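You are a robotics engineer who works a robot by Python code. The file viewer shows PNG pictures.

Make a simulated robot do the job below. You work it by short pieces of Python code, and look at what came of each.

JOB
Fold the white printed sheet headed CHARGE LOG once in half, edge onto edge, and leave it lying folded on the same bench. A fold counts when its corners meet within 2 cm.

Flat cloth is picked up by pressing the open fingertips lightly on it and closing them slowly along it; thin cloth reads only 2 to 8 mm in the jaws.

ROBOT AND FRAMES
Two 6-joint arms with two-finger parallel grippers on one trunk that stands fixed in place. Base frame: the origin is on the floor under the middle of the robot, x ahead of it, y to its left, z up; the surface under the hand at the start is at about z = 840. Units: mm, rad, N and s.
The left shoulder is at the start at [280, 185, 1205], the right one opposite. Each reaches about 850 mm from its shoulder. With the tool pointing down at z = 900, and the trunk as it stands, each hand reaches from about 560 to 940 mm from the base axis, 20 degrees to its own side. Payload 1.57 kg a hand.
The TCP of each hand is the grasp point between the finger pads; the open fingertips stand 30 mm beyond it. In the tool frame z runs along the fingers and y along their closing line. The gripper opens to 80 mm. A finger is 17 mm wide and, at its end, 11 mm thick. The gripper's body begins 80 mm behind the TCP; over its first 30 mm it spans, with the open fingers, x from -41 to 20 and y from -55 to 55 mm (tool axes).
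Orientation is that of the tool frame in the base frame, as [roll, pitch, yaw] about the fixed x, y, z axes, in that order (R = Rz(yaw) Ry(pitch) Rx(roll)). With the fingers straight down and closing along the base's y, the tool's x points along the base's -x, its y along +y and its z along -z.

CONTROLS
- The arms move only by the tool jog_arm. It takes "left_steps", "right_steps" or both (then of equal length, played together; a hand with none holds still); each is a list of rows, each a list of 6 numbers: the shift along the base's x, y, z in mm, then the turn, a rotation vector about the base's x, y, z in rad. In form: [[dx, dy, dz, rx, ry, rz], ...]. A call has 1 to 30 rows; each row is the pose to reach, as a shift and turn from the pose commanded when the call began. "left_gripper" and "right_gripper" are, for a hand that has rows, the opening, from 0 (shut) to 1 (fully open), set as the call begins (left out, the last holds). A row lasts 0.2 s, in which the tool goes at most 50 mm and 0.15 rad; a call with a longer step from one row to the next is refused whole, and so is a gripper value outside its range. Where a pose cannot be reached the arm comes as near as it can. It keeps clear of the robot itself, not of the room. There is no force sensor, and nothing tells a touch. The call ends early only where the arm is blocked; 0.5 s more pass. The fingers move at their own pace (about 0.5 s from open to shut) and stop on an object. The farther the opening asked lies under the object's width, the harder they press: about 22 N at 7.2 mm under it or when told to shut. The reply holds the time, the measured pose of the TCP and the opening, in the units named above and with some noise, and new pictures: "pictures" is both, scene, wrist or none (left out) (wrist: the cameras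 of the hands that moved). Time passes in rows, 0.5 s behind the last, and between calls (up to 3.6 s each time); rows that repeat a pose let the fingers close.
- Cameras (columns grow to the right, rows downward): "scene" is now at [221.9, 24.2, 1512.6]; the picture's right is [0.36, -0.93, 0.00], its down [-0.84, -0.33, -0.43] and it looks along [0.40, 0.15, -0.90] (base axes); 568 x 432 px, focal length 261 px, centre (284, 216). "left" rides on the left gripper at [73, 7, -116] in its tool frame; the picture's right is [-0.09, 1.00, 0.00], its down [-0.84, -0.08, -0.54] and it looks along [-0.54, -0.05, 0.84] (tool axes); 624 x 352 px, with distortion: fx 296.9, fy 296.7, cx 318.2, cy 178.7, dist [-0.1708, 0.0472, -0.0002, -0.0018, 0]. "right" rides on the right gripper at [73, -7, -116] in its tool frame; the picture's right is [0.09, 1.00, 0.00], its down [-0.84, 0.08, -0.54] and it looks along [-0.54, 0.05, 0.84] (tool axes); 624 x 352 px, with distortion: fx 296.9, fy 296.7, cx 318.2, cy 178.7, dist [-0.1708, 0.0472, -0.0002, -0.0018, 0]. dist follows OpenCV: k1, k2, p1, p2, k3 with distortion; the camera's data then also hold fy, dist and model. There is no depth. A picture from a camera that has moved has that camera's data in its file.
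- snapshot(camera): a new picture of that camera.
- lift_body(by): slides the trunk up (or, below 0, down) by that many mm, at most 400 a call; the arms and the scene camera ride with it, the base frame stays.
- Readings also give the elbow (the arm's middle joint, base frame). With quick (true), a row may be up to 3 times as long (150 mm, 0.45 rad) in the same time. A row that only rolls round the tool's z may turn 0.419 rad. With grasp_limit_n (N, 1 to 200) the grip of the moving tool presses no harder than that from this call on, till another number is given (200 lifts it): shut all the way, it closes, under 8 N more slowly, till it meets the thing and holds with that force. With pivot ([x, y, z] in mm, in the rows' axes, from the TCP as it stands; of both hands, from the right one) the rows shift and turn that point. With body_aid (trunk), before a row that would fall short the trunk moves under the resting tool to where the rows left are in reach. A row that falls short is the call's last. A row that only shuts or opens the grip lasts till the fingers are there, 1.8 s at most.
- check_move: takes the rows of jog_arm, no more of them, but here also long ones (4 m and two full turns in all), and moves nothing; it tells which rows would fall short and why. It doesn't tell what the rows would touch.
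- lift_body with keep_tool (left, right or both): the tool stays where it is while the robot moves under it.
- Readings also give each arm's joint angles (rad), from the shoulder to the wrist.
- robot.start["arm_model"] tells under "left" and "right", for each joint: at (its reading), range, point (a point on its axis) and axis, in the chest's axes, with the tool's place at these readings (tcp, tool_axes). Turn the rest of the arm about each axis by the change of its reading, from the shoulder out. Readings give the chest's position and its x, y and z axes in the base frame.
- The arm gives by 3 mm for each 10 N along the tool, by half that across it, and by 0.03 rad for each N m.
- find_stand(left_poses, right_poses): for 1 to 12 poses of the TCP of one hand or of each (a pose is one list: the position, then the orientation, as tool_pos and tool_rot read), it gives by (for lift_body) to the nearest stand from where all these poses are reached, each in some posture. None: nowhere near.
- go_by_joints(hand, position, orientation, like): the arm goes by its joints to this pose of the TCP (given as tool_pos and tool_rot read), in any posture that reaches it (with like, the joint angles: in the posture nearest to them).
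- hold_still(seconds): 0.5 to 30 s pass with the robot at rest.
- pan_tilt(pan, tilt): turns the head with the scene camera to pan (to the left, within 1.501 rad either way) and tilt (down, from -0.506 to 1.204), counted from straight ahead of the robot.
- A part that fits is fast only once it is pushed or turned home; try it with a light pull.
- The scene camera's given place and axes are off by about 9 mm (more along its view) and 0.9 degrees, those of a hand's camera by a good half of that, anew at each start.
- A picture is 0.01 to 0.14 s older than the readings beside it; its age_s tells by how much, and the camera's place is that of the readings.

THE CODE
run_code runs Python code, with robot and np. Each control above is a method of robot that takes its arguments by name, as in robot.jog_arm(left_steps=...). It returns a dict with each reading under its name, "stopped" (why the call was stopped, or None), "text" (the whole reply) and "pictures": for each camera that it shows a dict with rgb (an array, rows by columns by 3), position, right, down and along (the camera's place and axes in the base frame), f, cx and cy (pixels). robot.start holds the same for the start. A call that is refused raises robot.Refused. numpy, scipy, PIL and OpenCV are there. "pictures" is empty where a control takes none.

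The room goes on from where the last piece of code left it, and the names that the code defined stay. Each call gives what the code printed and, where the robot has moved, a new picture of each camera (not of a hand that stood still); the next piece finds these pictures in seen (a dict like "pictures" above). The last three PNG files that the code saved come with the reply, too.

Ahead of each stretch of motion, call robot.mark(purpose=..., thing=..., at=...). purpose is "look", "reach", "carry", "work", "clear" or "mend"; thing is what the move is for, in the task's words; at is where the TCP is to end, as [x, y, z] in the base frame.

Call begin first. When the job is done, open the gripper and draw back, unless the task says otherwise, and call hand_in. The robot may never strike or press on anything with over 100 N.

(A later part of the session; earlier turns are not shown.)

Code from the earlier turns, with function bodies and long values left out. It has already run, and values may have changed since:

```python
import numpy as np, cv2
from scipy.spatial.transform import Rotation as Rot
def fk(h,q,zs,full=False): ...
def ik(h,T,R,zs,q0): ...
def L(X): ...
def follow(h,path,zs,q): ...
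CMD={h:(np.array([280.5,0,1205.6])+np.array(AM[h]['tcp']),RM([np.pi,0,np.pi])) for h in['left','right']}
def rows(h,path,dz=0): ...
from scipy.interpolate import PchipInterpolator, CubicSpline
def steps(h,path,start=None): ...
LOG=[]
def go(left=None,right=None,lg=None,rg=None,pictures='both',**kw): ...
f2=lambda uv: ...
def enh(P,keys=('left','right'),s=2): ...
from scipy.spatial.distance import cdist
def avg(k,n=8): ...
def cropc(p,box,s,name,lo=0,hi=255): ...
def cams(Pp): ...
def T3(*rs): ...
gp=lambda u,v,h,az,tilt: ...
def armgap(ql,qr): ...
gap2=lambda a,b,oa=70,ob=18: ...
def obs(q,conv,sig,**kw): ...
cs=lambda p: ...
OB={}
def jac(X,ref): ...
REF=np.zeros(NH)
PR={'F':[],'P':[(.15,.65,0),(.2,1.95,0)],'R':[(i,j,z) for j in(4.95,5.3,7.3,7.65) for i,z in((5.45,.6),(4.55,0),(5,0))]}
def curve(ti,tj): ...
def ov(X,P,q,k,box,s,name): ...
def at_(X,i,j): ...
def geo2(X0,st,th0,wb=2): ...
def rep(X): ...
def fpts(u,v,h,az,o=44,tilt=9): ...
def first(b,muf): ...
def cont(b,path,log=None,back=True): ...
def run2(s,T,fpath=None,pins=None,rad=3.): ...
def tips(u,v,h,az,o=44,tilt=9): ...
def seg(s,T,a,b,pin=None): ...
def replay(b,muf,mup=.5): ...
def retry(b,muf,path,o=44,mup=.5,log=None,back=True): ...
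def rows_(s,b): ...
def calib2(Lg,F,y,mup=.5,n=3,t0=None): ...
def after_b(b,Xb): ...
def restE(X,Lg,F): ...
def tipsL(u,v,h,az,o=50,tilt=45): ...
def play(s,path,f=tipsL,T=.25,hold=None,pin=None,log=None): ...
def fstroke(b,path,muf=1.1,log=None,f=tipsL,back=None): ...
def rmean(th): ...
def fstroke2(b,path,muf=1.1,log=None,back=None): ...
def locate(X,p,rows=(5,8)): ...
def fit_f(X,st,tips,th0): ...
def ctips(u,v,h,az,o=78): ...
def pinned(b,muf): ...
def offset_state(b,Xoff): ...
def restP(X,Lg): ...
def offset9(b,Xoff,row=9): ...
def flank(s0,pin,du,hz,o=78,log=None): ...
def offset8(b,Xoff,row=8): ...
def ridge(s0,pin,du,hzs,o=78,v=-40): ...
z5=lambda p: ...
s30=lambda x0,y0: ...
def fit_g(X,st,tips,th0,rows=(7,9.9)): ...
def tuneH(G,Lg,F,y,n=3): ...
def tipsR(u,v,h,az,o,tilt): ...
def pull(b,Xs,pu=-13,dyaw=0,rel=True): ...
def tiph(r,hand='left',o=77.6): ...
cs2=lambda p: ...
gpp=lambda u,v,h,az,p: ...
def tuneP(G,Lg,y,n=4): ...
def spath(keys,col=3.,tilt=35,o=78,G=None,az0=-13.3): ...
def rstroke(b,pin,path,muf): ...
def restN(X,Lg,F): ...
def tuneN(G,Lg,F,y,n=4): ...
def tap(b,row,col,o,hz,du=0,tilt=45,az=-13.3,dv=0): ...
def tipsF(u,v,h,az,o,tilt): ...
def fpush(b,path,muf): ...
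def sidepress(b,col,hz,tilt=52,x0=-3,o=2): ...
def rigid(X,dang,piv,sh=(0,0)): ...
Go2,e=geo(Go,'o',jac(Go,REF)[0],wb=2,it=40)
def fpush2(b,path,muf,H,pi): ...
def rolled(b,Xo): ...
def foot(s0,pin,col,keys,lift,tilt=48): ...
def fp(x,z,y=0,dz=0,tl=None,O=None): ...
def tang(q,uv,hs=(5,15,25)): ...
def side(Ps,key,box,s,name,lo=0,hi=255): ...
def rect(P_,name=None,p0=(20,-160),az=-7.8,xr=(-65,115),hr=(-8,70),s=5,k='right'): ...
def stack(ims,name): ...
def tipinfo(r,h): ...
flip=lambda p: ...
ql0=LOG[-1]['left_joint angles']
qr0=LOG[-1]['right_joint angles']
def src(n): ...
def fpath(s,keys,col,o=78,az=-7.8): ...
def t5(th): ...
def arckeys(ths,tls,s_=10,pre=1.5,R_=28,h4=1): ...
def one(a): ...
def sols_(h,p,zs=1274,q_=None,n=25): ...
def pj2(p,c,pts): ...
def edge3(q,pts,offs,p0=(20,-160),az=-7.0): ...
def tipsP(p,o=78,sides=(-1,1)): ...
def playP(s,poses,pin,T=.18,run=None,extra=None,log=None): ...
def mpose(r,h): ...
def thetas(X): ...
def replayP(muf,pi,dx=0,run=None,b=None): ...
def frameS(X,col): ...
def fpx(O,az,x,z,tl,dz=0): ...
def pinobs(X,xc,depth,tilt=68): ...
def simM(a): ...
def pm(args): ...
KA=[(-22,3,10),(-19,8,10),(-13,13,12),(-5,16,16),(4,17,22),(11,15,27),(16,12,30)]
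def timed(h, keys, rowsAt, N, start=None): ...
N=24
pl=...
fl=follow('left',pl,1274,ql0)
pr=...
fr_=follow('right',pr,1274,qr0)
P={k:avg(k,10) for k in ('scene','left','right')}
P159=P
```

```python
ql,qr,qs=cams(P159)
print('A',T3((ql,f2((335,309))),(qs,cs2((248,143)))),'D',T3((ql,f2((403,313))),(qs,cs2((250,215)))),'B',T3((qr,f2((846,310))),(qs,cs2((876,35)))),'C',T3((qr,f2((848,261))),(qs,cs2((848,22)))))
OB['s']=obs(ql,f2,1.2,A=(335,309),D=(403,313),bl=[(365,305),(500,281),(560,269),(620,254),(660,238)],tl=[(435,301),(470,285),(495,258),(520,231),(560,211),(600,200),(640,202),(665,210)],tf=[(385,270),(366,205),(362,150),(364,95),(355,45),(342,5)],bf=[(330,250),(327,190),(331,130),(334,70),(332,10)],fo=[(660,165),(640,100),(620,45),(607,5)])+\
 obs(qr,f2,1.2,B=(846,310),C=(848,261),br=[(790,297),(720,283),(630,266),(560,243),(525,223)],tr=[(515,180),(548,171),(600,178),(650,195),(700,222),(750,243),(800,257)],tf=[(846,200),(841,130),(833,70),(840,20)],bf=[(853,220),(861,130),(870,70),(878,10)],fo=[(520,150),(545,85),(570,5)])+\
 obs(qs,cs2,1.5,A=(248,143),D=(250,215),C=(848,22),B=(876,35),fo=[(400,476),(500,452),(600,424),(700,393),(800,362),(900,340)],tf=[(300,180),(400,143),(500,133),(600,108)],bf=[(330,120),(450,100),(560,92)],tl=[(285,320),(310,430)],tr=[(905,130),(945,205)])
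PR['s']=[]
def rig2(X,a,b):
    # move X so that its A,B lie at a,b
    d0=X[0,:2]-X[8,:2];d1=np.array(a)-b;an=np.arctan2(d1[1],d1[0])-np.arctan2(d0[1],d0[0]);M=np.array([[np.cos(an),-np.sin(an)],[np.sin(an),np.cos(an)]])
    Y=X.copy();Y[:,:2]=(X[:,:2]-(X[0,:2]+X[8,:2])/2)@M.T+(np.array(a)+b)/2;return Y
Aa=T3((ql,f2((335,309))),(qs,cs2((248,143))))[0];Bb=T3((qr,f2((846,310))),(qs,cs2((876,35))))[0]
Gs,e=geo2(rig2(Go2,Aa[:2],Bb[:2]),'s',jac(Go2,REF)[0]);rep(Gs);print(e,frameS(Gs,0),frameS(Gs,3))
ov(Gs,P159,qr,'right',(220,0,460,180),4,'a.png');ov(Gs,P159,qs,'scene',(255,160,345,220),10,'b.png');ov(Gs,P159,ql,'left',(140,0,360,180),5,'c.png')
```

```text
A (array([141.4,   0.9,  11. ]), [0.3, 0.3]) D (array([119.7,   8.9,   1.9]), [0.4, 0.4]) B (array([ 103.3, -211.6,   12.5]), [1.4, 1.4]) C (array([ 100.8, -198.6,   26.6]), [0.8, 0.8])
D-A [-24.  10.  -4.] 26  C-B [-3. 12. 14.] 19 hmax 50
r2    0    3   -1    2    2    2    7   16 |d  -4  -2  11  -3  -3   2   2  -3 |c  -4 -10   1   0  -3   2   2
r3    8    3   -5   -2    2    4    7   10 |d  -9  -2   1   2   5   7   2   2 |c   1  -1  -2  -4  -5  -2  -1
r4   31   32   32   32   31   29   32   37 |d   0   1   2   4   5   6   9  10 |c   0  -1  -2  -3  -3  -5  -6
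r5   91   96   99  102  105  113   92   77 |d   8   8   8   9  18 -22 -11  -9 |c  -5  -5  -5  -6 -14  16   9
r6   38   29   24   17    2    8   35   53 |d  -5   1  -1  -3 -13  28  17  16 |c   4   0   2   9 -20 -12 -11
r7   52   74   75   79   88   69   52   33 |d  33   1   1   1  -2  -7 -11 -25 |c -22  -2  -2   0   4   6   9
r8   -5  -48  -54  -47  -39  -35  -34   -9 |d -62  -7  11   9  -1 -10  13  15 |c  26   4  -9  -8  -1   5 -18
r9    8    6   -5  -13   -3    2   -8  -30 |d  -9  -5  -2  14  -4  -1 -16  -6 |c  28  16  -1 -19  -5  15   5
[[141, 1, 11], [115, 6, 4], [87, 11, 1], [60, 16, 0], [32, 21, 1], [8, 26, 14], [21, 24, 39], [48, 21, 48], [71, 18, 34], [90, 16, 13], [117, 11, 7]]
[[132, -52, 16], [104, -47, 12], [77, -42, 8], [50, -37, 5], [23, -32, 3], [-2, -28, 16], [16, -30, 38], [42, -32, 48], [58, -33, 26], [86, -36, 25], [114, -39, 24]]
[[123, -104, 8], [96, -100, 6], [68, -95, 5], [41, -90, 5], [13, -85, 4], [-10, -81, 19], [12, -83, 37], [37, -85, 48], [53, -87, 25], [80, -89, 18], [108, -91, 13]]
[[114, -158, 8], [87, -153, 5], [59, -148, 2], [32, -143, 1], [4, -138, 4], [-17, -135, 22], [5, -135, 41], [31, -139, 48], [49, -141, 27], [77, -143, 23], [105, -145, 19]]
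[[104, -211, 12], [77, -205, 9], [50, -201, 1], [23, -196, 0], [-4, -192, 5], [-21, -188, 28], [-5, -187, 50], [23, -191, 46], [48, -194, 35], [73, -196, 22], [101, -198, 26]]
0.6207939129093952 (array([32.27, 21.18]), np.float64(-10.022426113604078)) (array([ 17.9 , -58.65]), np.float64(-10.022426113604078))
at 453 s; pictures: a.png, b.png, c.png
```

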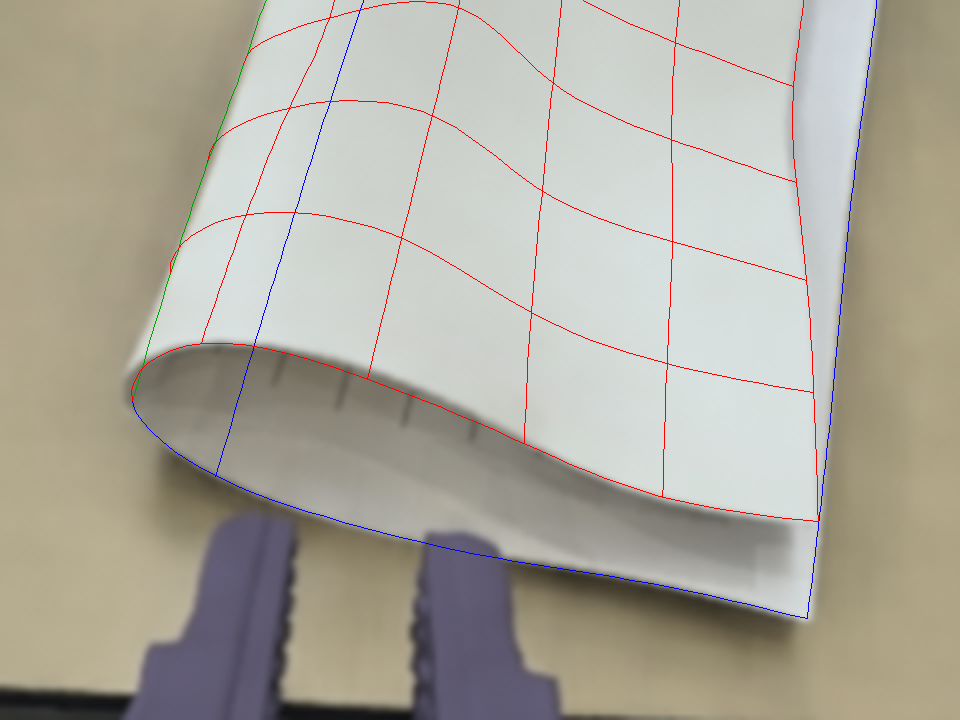

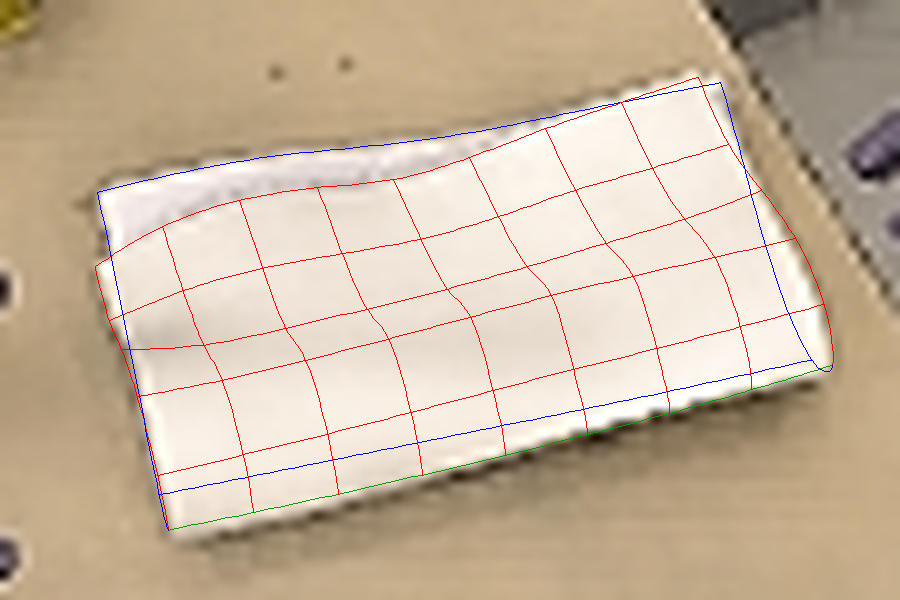

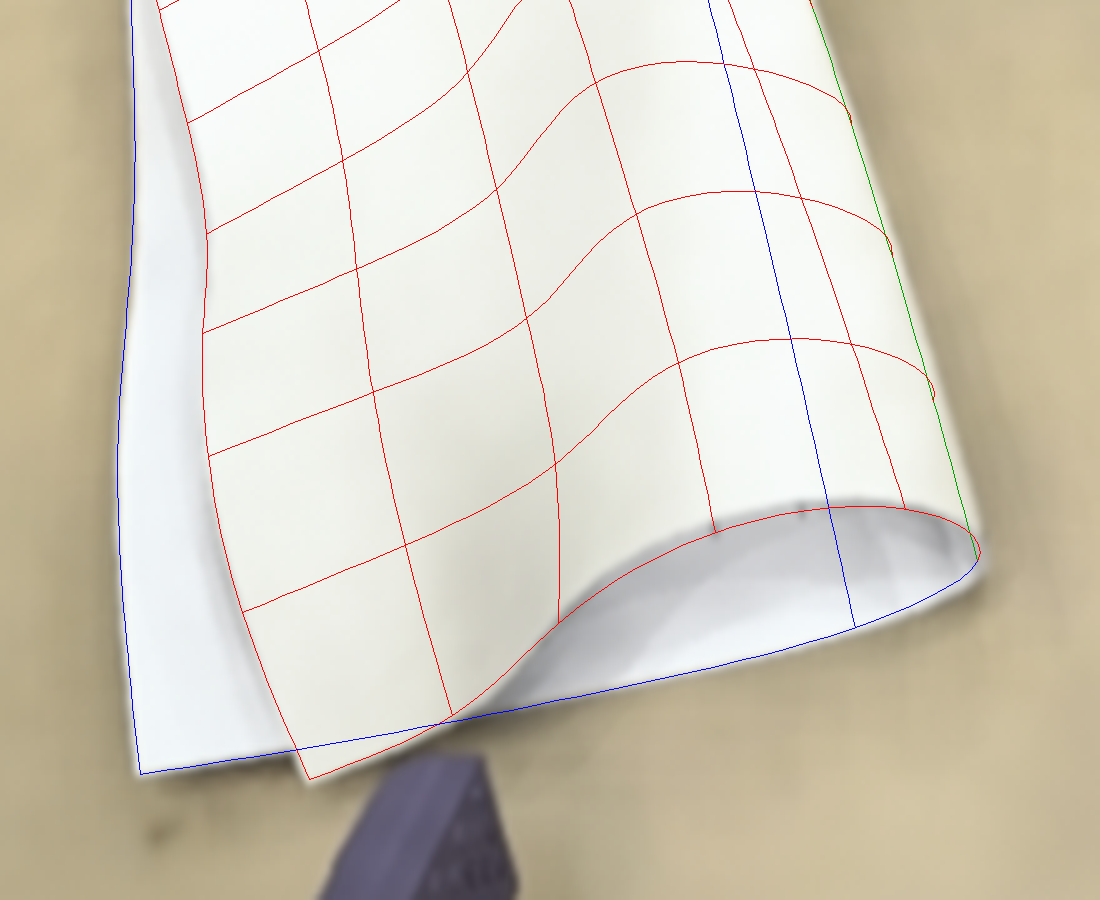

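```python
azS=-10.0;O0=np.array([32.3,21.2]);O3=np.array([17.9,-58.7]);dS=np.array([np.cos(np.radians(azS)),np.sin(np.radians(azS))]);nS=np.array([-dS[1],dS[0]])
def lpin(x,depth,h,tl=68,az=81):
    p=O0+dS*x-nS*(depth-3);return gp(p[0],p[1],h,az,tl)
def rp_(x,z,tl,dz=1,y=0):
    t=np.radians(tl);p=O3+dS*(x+6-8.5*np.cos(t))+nS*y;return gp(p[0],p[1],z+8.5*np.sin(t)+1.4,azS+dz,tl)
N=20
pl=timed('left',[lpin(25,-36,38,58,78),lpin(27,-12,20,66)],[12,20],N)
pr=timed('right',[gp(5,-222,72,-68,35),gp(-38,-150,72,-35,20),gp(-42,-72,36,-12,12),rp_(-33,9,10)],[5,11,16,20],N)
print(steps('left',pl),steps('right',pr))
ql0=LOG[-1]['left_joint angles'];qr0=LOG[-1]['right_joint angles']
fl=follow('left',pl,1274,ql0);fr_=follow('right',pr,1274,qr0)
OBST=np.array([[128,292,62],[164,290,64],[174,272,107],[174,272,50],[98,295,53],[68,293,17],[212,60,30],[212,120,30],[212,200,30]])
def wristclr(q):
    pts=fk('left',q,1274,True)[2];w=L(pts[5]);el=L(pts[4]);fl_=L(pts[6]);ln=np.vstack([np.linspace(w,el,8),np.linspace(w,w+(fl_-w)*2,8)]);return cdist(ln,OBST).min()
for i in range(1,N,2): print(i+1,np.round(fl[i][0],2),round(fl[i][1],1),np.round(fr_[i][0],2),round(fr_[i][1],1),round(armgap(fl[i][0],fr_[i][0])),round(gap2(pl[i],pr[i],2,78)),round(wristclr(fl[i][0])))
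qp,_=ik('left',*lpin(34,27,5.6),1274,fl[-1][0]);print(np.round(qp,2),wristclr(qp))
for k in KA: 
    q,e=ik('right',*rp_(*k),1274,fr_[-1][0]);print(k,np.round(q,2),round(e),round(armgap(qp,q)),round(gap2(lpin(34,27,5.6),rp_(*k),2,78),1))
```

```text
(np.float64(4.5686752538468705), 0.019410617477383808) (np.float64(20.996568427139604), 0.11076259148040066)
2 [ 0.9   1.22  0.    2.21  1.38  0.78 -0.37] 0.0 [-0.13  1.51  0.    0.8   0.51  1.42  0.57] 0.0 367 262 131
4 [ 0.91  1.25  0.    2.18  1.38  0.8  -0.36] 0.0 [-0.18  1.42  0.    0.92  0.41  1.36  0.5 ] 0.0 364 249 124
6 [ 0.92  1.28  0.    2.15  1.38  0.83 -0.36] 0.0 [-0.23  1.33  0.    1.07  0.32  1.25  0.4 ] 0.0 360 233 117
8 [ 0.92  1.31  0.    2.12  1.38  0.86 -0.35] 0.0 [-0.31  1.22  0.    1.3   0.24  1.06  0.29] 0.0 354 206 109
10 [ 0.93  1.34  0.    2.09  1.37  0.89 -0.35] 0.0 [-0.41  1.12  0.    1.51  0.18  0.88  0.22] 0.0 344 177 101
12 [ 0.94  1.38  0.    2.06  1.37  0.93 -0.34] 0.0 [-0.51  1.06  0.    1.66  0.12  0.73  0.17] 0.0 332 155 94
14 [ 0.94  1.41  0.    2.03  1.37  0.96 -0.34] 0.0 [-0.62  1.06  0.    1.76  0.09  0.58  0.12] 0.0 314 122 87
16 [ 0.94  1.45  0.    2.    1.38  0.99 -0.34] 0.0 [-0.7   1.09  0.    1.76  0.07  0.5   0.09] 0.0 297 95 82
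18 [ 0.93  1.49  0.    1.97  1.39  1.03 -0.35] 0.0 [-0.74  1.13  0.    1.72  0.06  0.48  0.1 ] 0.0 287 74 80
20 [ 0.93  1.53  0.    1.94  1.4   1.07 -0.36] 0.0 [-0.76  1.17  0.    1.65  0.06  0.49  0.11] 0.0 279 54 78
[ 0.79  1.6   0.    1.87  1.52  1.15 -0.36] 87.62826342520316
(-22, 3, 10) [-0.75  1.2   0.    1.59  0.05  0.52  0.11] 0 251 40.5
(-19, 8, 10) [-0.75  1.19  0.    1.59  0.05  0.54  0.11] 0 253 38.9
(-13, 13, 12) [-0.75  1.21  0.    1.52  0.05  0.62  0.1 ] 0 254 33.5
(-5, 16, 16) [-0.74  1.25  0.    1.39  0.06  0.78  0.1 ] 0 254 26.0
(4, 17, 22) [-0.73  1.35  0.    1.16  0.06  1.01  0.09] 0 254 17.1
(11, 15, 27) [-0.72  1.46  0.    0.93  0.06  1.23  0.09] 0 254 9.5
(16, 12, 30) [-0.72  1.56  0.    0.72  0.06  1.38  0.09] 0 254 3.9
at 453 s; pictures: none, as the robot has not moved
```

```python
pr=timed('right',[gp(5,-222,72,-68,35),gp(-38,-152,72,-35,20),gp(-43,-77,36,-12,12),rp_(-33,9,10,y=-5)],[5,11,16,20],N)
robot.mark(purpose='reach',thing='bottom layer and fold of the CHARGE LOG sheet',at=[float(x) for x in pl[-1][0]])
r=go(left=pl,right=pr,lg=0.02,rg=0.975,pictures=None)
print(tiph(r,'right'))
P={k:avg(k,10) for k in ('scene','left','right')}
P160=P
enh(P);cropc(P['scene'],(240,160,340,245),10,'scene.png')
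```

```text
t 457.4 stopped None chest [280.6, -0.8, 1273.7]
left tip [58.47 24.35 19.54] err [-1.89 -0.97 -0.6 ] rot err mrad [-3.96  7.8  -3.75] open 1.0 q [0.923, 1.538, 0.0, 1.934, 1.395, 1.072, -0.347]
right tip [-24.36 -58.1   11.65] err [-0.68 -1.77 -0.22] rot err mrad [ 7.3  -1.69 -0.18] open 77.4 q [-0.74, 1.173, 0.0, 1.656, 0.066, 0.487, 0.08]
[[-9.15, -15.64, 10.51], [-23.03, -103.15, 9.85]]
at 457 s; pictures: scene, right, left, left.png, right.png, scene.png
```

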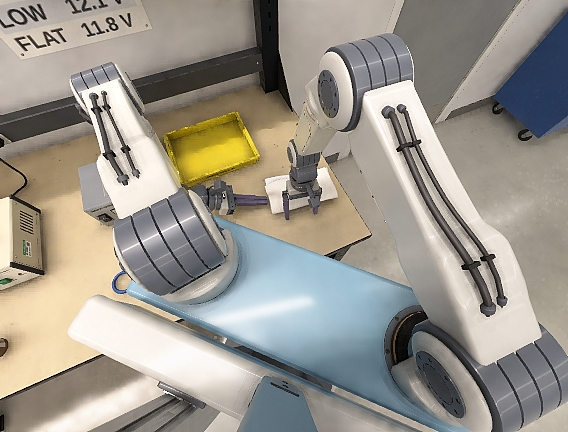

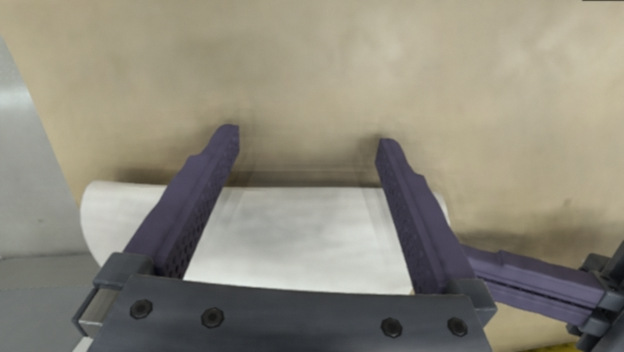

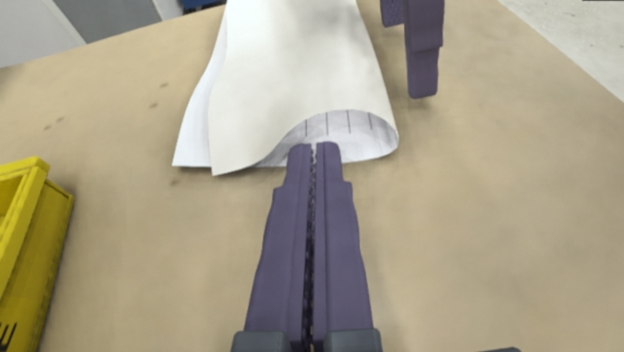

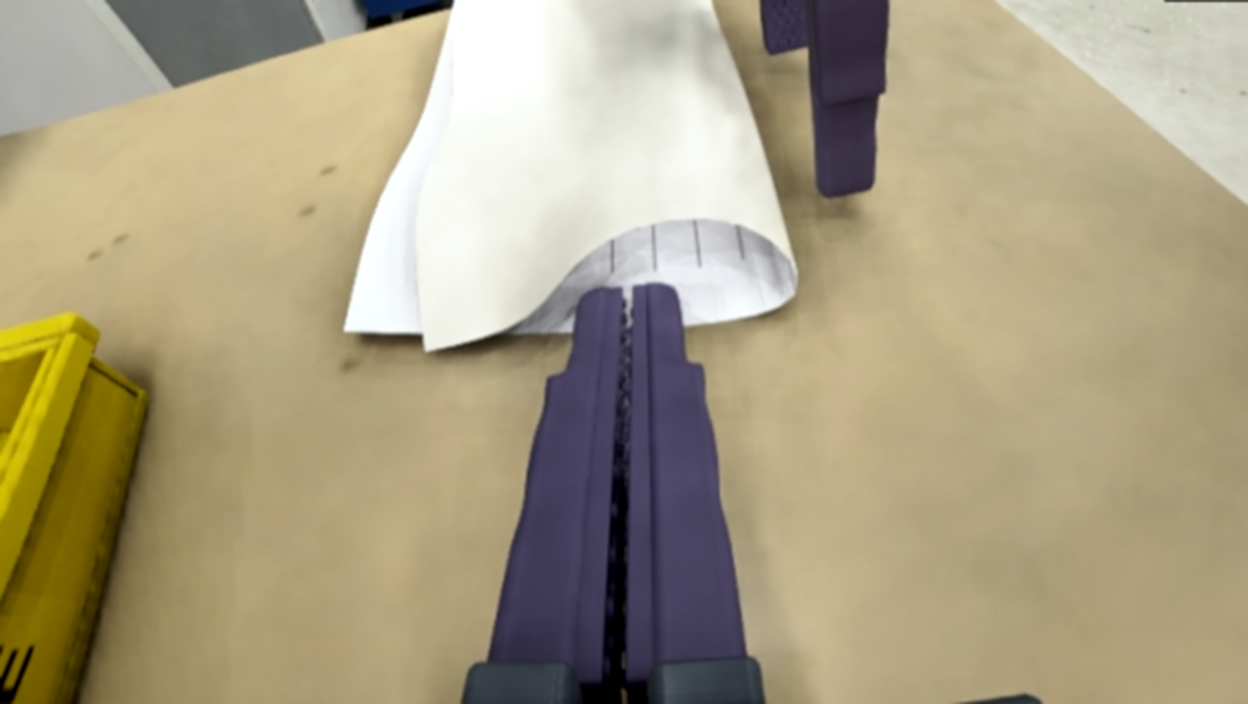

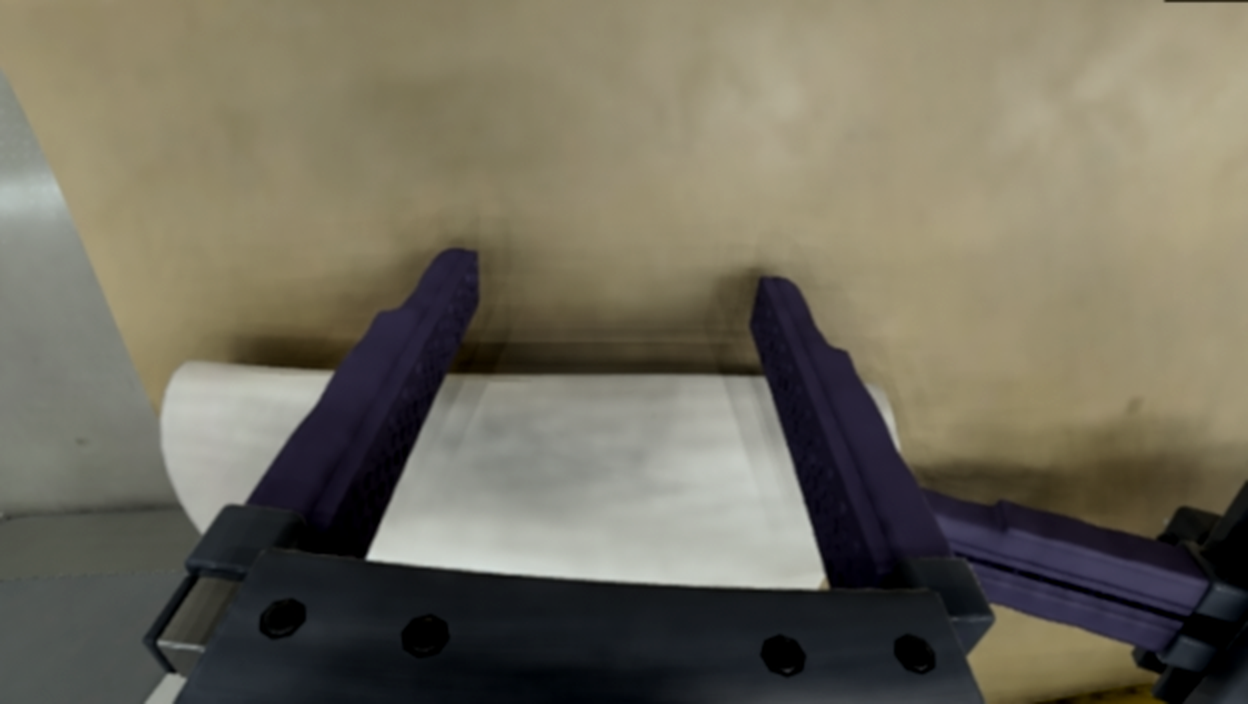

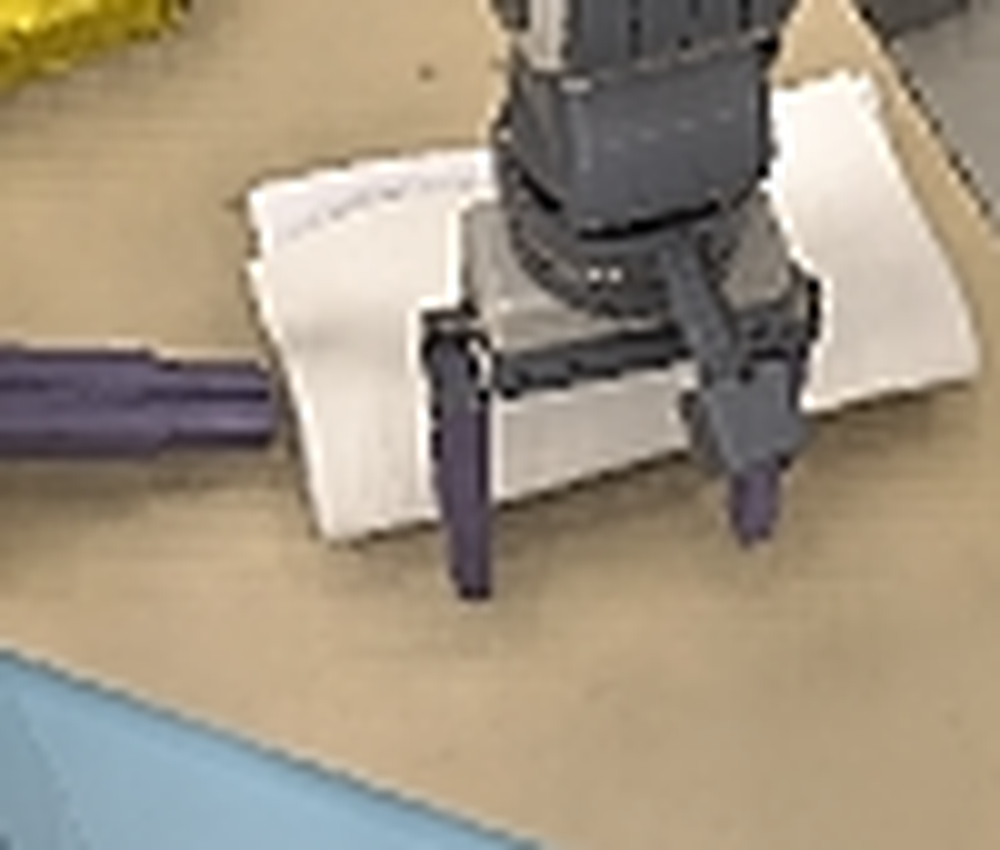

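```python
def rectL(P_,off=2,s=6):
    p0=O0+nS*off;return rect(P_,p0=p0,az=azS,xr=(-40,150),hr=(-8,62),s=s,k='left')
stack([rectL(P159),rectL(P160)],'a.png')
ql,qr,qs=cams(P160);ov(Gs,P160,ql,'left',(160,60,420,200),5,'c.png');ov(Gs,P160,qr,'right',(60,100,500,320),3,'b.png')
print('A',T3((ql,f2((344,331))),(cams(P159)[0],f2((335,309)))),'D',T3((ql,f2((425,351))),(cams(P159)[0],f2((403,313)))))
```

```text
A (array([139.7,   3.6,  15.8]), [0.2, 0.2]) D (array([116.3,  14.6,  12.1]), [0.4, 0.4])
at 457 s; pictures: a.png, c.png, b.png
```

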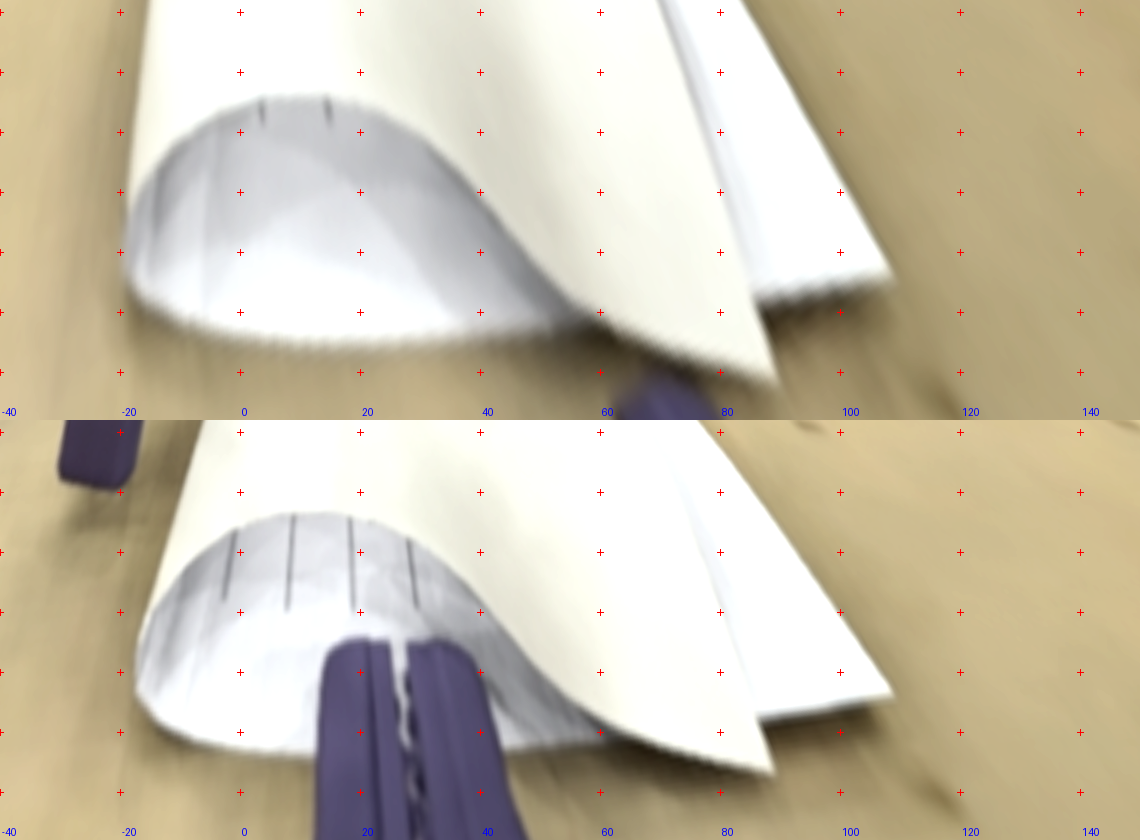

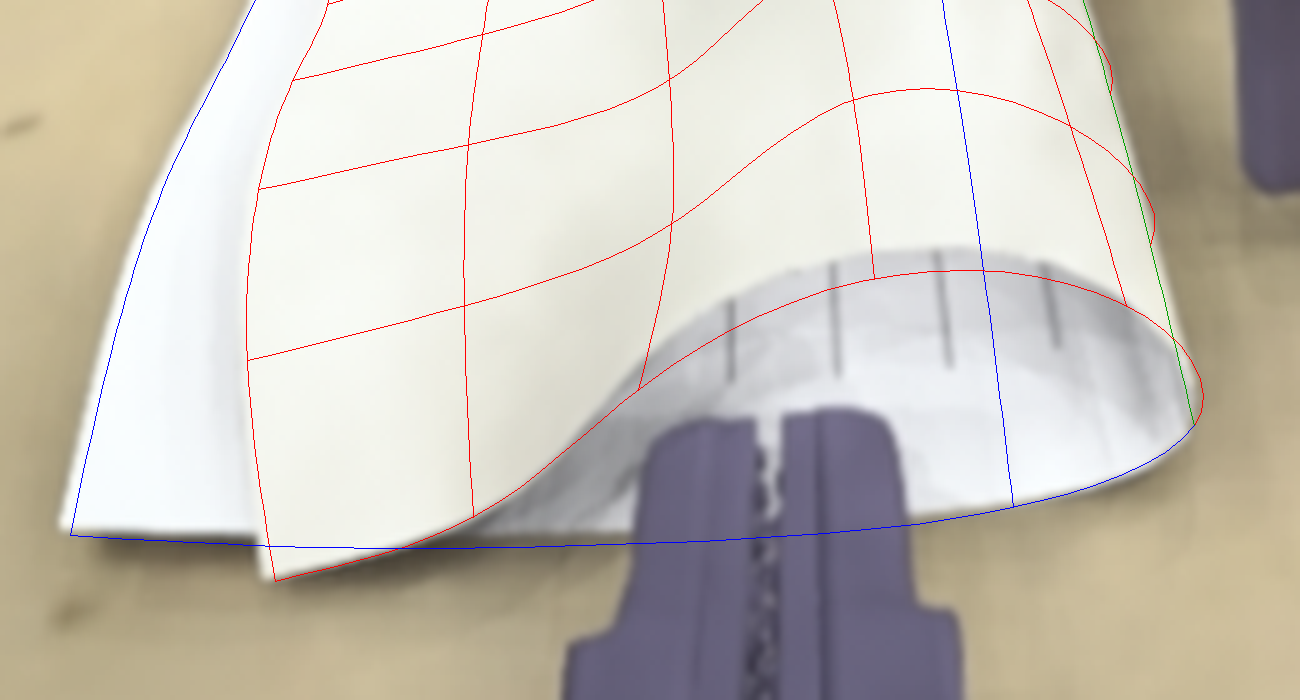

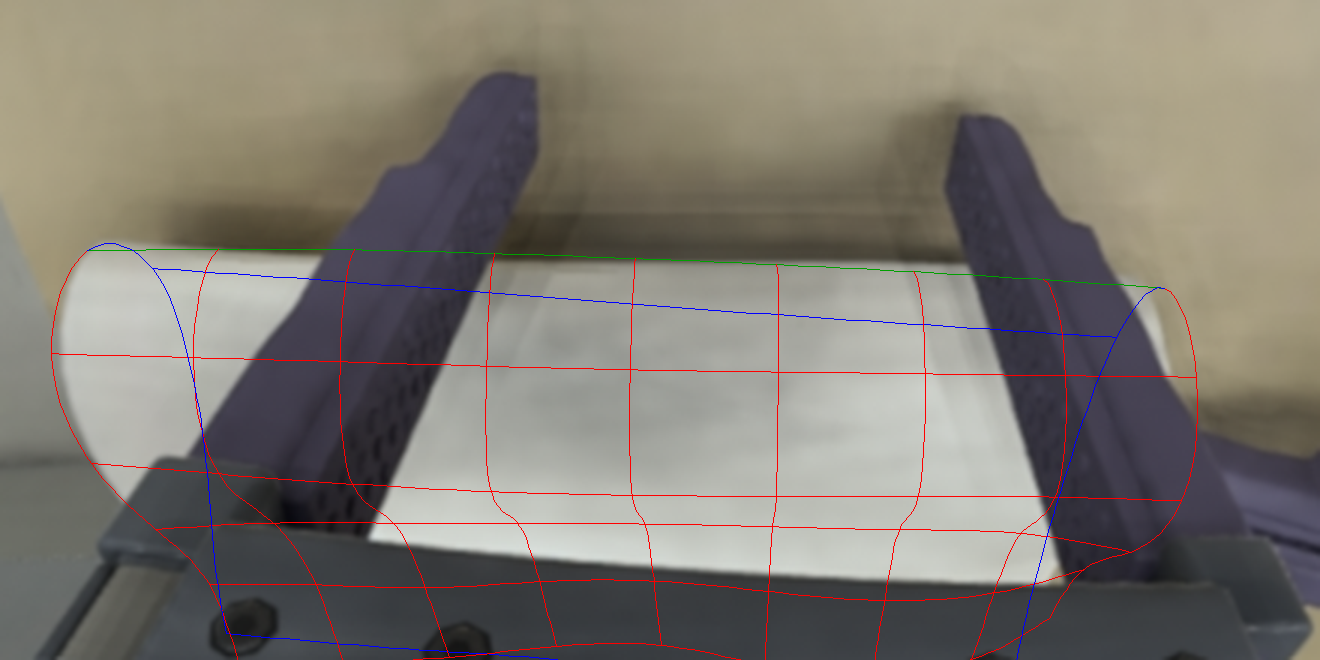

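```python
N=10
pl=timed('left',[lpin(26.5,2,16.5,67.5),lpin(29,20,13.5),lpin(33,27,9.5),lpin(33,27,5.7)],[3,6,8,10],N)
pr=timed('right',[rp_(-24,3.5,10,y=-5)],[10],N)
print(steps('left',pl),steps('right',pr))
robot.mark(purpose='reach',thing='bottom layer of the CHARGE LOG sheet (to pin it)',at=[float(x) for x in pl[-1][0]])
r=go(left=pl,right=pr,pictures=None)
print(tiph(r,'right'))
P={k:avg(k,10) for k in ('scene','left','right')}
P161=P
enh(P);cropc(P['scene'],(240,160,340,245),10,'scene.png')
```

```text
(np.float64(6.665656459253971), 0.010989110105149432) (np.float64(1.0547511554865256), 7.405156397276112e-17)
t 459.7 stopped None chest [280.4, -0.9, 1274.0]
left tip [ 61.09 -14.67   8.58] err [ 1.49 -0.54  2.76] rot err mrad [-3.58  4.17 -1.56] open 1.0 q [0.789, 1.599, 0.0, 1.876, 1.515, 1.15, -0.354]
right tip [-15.37 -58.16   6.85] err [-0.56 -0.27  0.48] rot err mrad [ 7.3  -1.69 -0.18] open 77.4 q [-0.738, 1.197, 0.0, 1.606, 0.065, 0.511, 0.082]
[[-0.16, -15.71, 5.71], [-14.04, -103.21, 5.05]]
at 460 s; pictures: scene, right, left, left.png, right.png, scene.png
```

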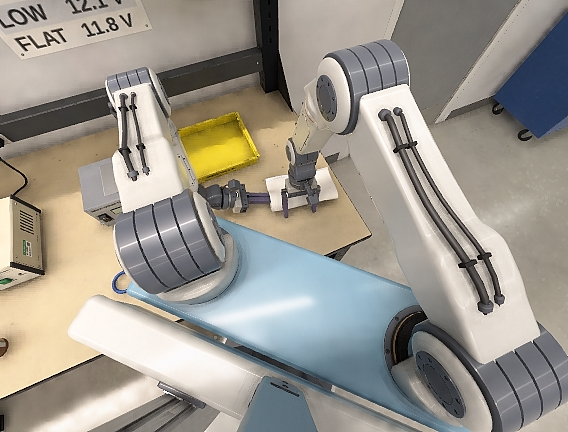

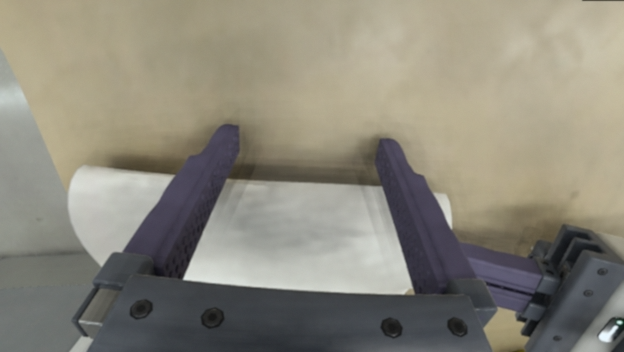

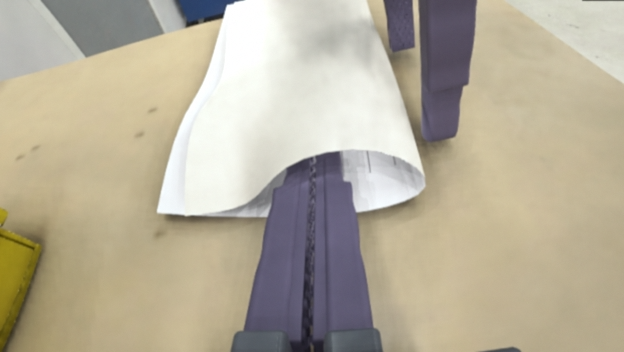

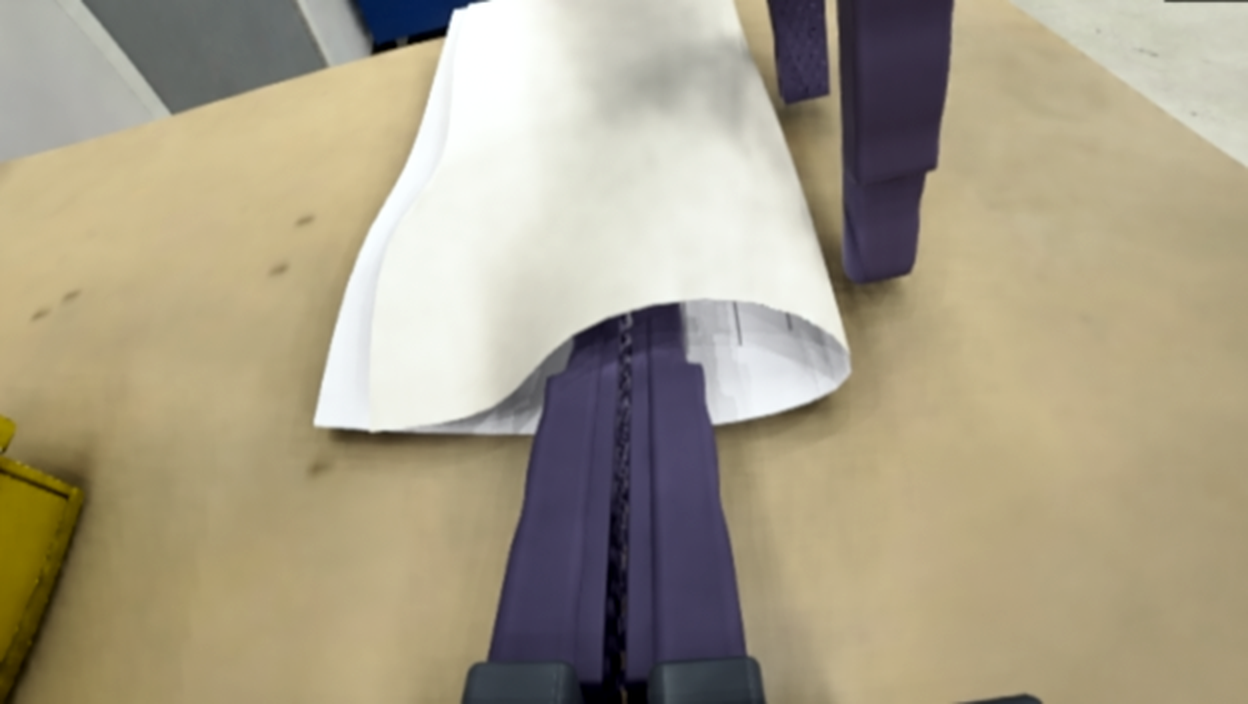

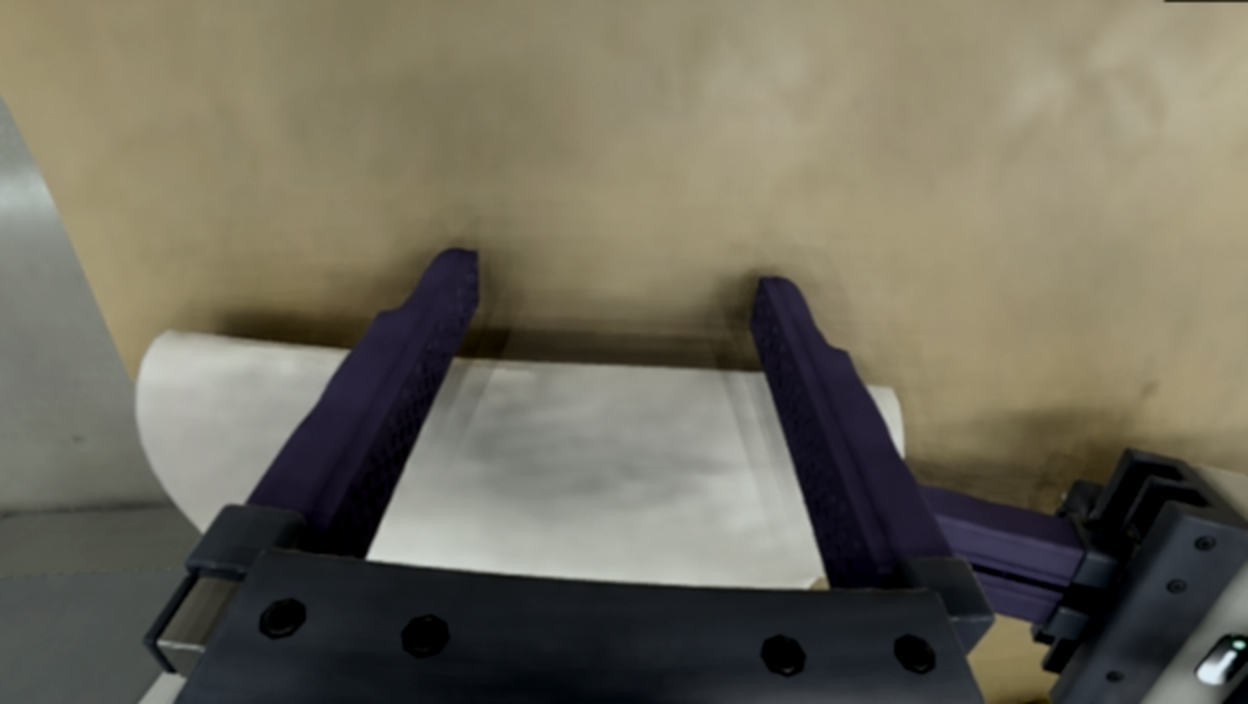

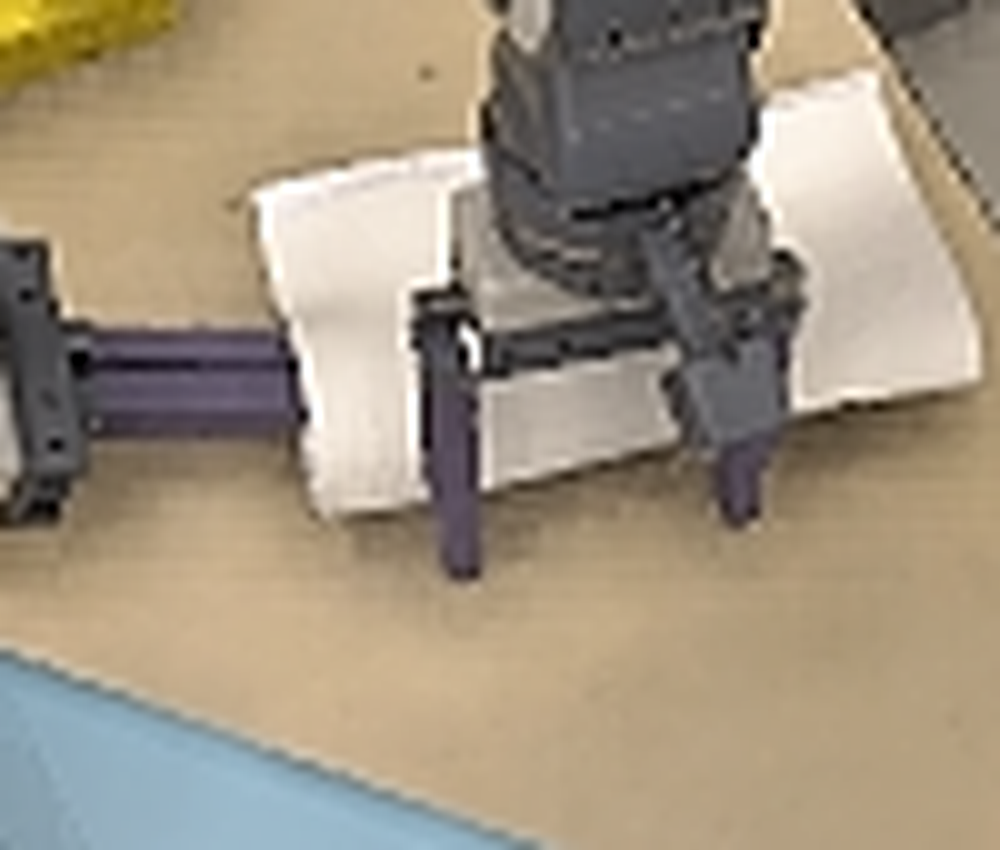

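```python
cs3=lambda p:cs((p[0],p[1]-100))
ql,qr,qs=cams(P161)
OB['t']=obs(ql,f2,1.2,A=(314,426),D=(371,432),B=(454,10),bl=[(450,434),(520,434),(730,422),(780,412),(830,393)],tl=[(420,428),(480,414),(520,388),(550,354),(590,326),(640,308),(700,299),(760,303),(810,321),(840,345)],tf=[(371,370),(375,300),(388,245),(415,205),(440,160),(451,100),(456,40)],bf=[(325,370),(343,300),(368,230),(400,175),(425,110),(442,50)],fo=[(835,300),(810,215),(780,125),(750,45)])+\
 obs(qr,f2,1.2,fo=[(200,334),(300,345),(500,360),(600,365),(720,370),(875,386)],tr=[(145,355),(136,400),(150,465),(185,515)],tl=[(902,420)])+\
 obs(qs,cs3,1.5,A=(252,192),B=(876,75),fo=[(370,513),(520,485),(650,452),(850,402),(940,387)],bf=[(340,168),(430,152)],tl=[(283,320),(305,430)],tr=[(910,170),(950,255)])
PR['t']=[(2.7,1.0,0.3)]
Gt,e=geo2(Gs,'t',jac(Gs,REF)[0]);rep(Gt);print(e,frameS(Gt,0),frameS(Gt,3),thetas(Gt))
ov(Gt,P161,ql,'left',(140,0,460,230),4,'c.png');ov(Gt,P161,qr,'right',(50,100,500,320),3,'b.png')
stack([rectL(P160,0),rectL(P161,-1)],'a.png')
def xz(p): return np.round([(p[:2]-O3)@dS,(p[:2]-O3)@nS,p[2]],1)
for col in(0,1.55,4.85,8):
    Cc=curve(np.linspace(3.5,6.5,61),col)@Gt;k=np.argmin((Cc[:,:2]-O3)@dS);print(col,'nose',xz(Cc[k]),'row4',xz(at_(Gt,4,col)),'row5',xz(at_(Gt,5,col)))
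print([xz(np.array(t)) for t in tiph(r,'right')])
```

```text
D-A [-19.   9.   5.] 21  C-B [-1.  9. -0.] 9 hmax 51
r2    8    7    1    4    4    6   12   21 |d  -6  -7  12  -1  -1   2   0  -3 |c   6  -8  -1   0  -1   1   3
r3    4   10    1    2    5    6    7   10 |d   1   0   0   3   4   3   1   0 |c   1   0  -2  -3  -2  -1   0
r4   38   39   38   36   34   32   33   36 |d   1   0  -1   0   0   2   5   5 |c   0   1   0   0   0  -2  -3
r5   90   92   95   99  105  115   98   89 |d   3   4   5   8  16 -19  -8  -5 |c  -3  -3  -4  -5 -12  14   6
r6   24   19   18   14    2    9   32   48 |d  -3   4   2  -1 -10  27  17  18 |c   2  -2   0   7 -19 -12 -11
r7   58   79   78   78   85   64   47   26 |d  35   0   0  -1  -3  -8 -12 -37 |c -24  -1  -1   1   5   7  11
r8   -5  -50  -55  -44  -36  -30  -27    3 |d -67  -7  14   9   0  -7   7  14 |c  28   5 -11  -7  -1   3 -20
r9   -5    3   -6   -9   -1    4    0  -18 |d   5   0   6  11   1   1 -12  -2 |c  19  15  -8 -15  -7   7  -1
[[142, -1, 10], [116, 4, 3], [88, 9, 0], [61, 14, 0], [33, 19, 0], [12, 23, 17], [29, 20, 39], [54, 16, 51], [78, 12, 36], [96, 11, 14], [124, 8, 14]]
[[132, -53, 16], [105, -48, 10], [78, -44, 5], [51, -39, 0], [23, -34, 1], [2, -30, 18], [22, -33, 38], [47, -37, 50], [63, -37, 27], [91, -41, 26], [118, -44, 25]]
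[[124, -106, 8], [97, -101, 4], [70, -97, 2], [42, -92, 1], [15, -88, 2], [-7, -84, 20], [15, -87, 36], [41, -90, 47], [57, -91, 25], [84, -93, 17], [111, -95, 10]]
[[115, -159, 10], [88, -155, 4], [61, -150, 0], [33, -145, 0], [6, -141, 3], [-15, -137, 21], [7, -139, 39], [34, -143, 44], [53, -145, 24], [80, -147, 18], [107, -149, 11]]
[[105, -212, 17], [78, -207, 12], [52, -203, 2], [24, -199, 1], [-3, -194, 4], [-22, -190, 24], [-3, -192, 45], [24, -196, 39], [51, -198, 33], [76, -201, 20], [104, -203, 17]]
0.60672711826286 (array([33.04, 18.96]), np.float64(-9.659157211523398)) (array([ 19.02, -61.  ]), np.float64(-9.659157211523398)) [39 39 39 40 47]
0 nose [-13.9  79.1  19. ] row4 [ 1.4 79.1 -0.1] row5 [-20.4  79.1  17.4]
1.55 nose [-13.6  37.3  19.4] row4 [ 1.3 37.1  0.3] row5 [-20.4  37.3  18. ]
4.85 nose [-12.1 -51.7  18.7] row4 [  2.  -52.    2.6] row5 [-19.8 -51.9  20.1]
8 nose [ -10.1 -136.4   24.4] row4 [   2.8 -136.9    4.1] row5 [ -16.4 -136.7   24.4]
[array([-25.3,  39.2,   5.7]), array([-23.7, -49.4,   5. ])]
at 460 s; pictures: c.png, b.png, a.png
```

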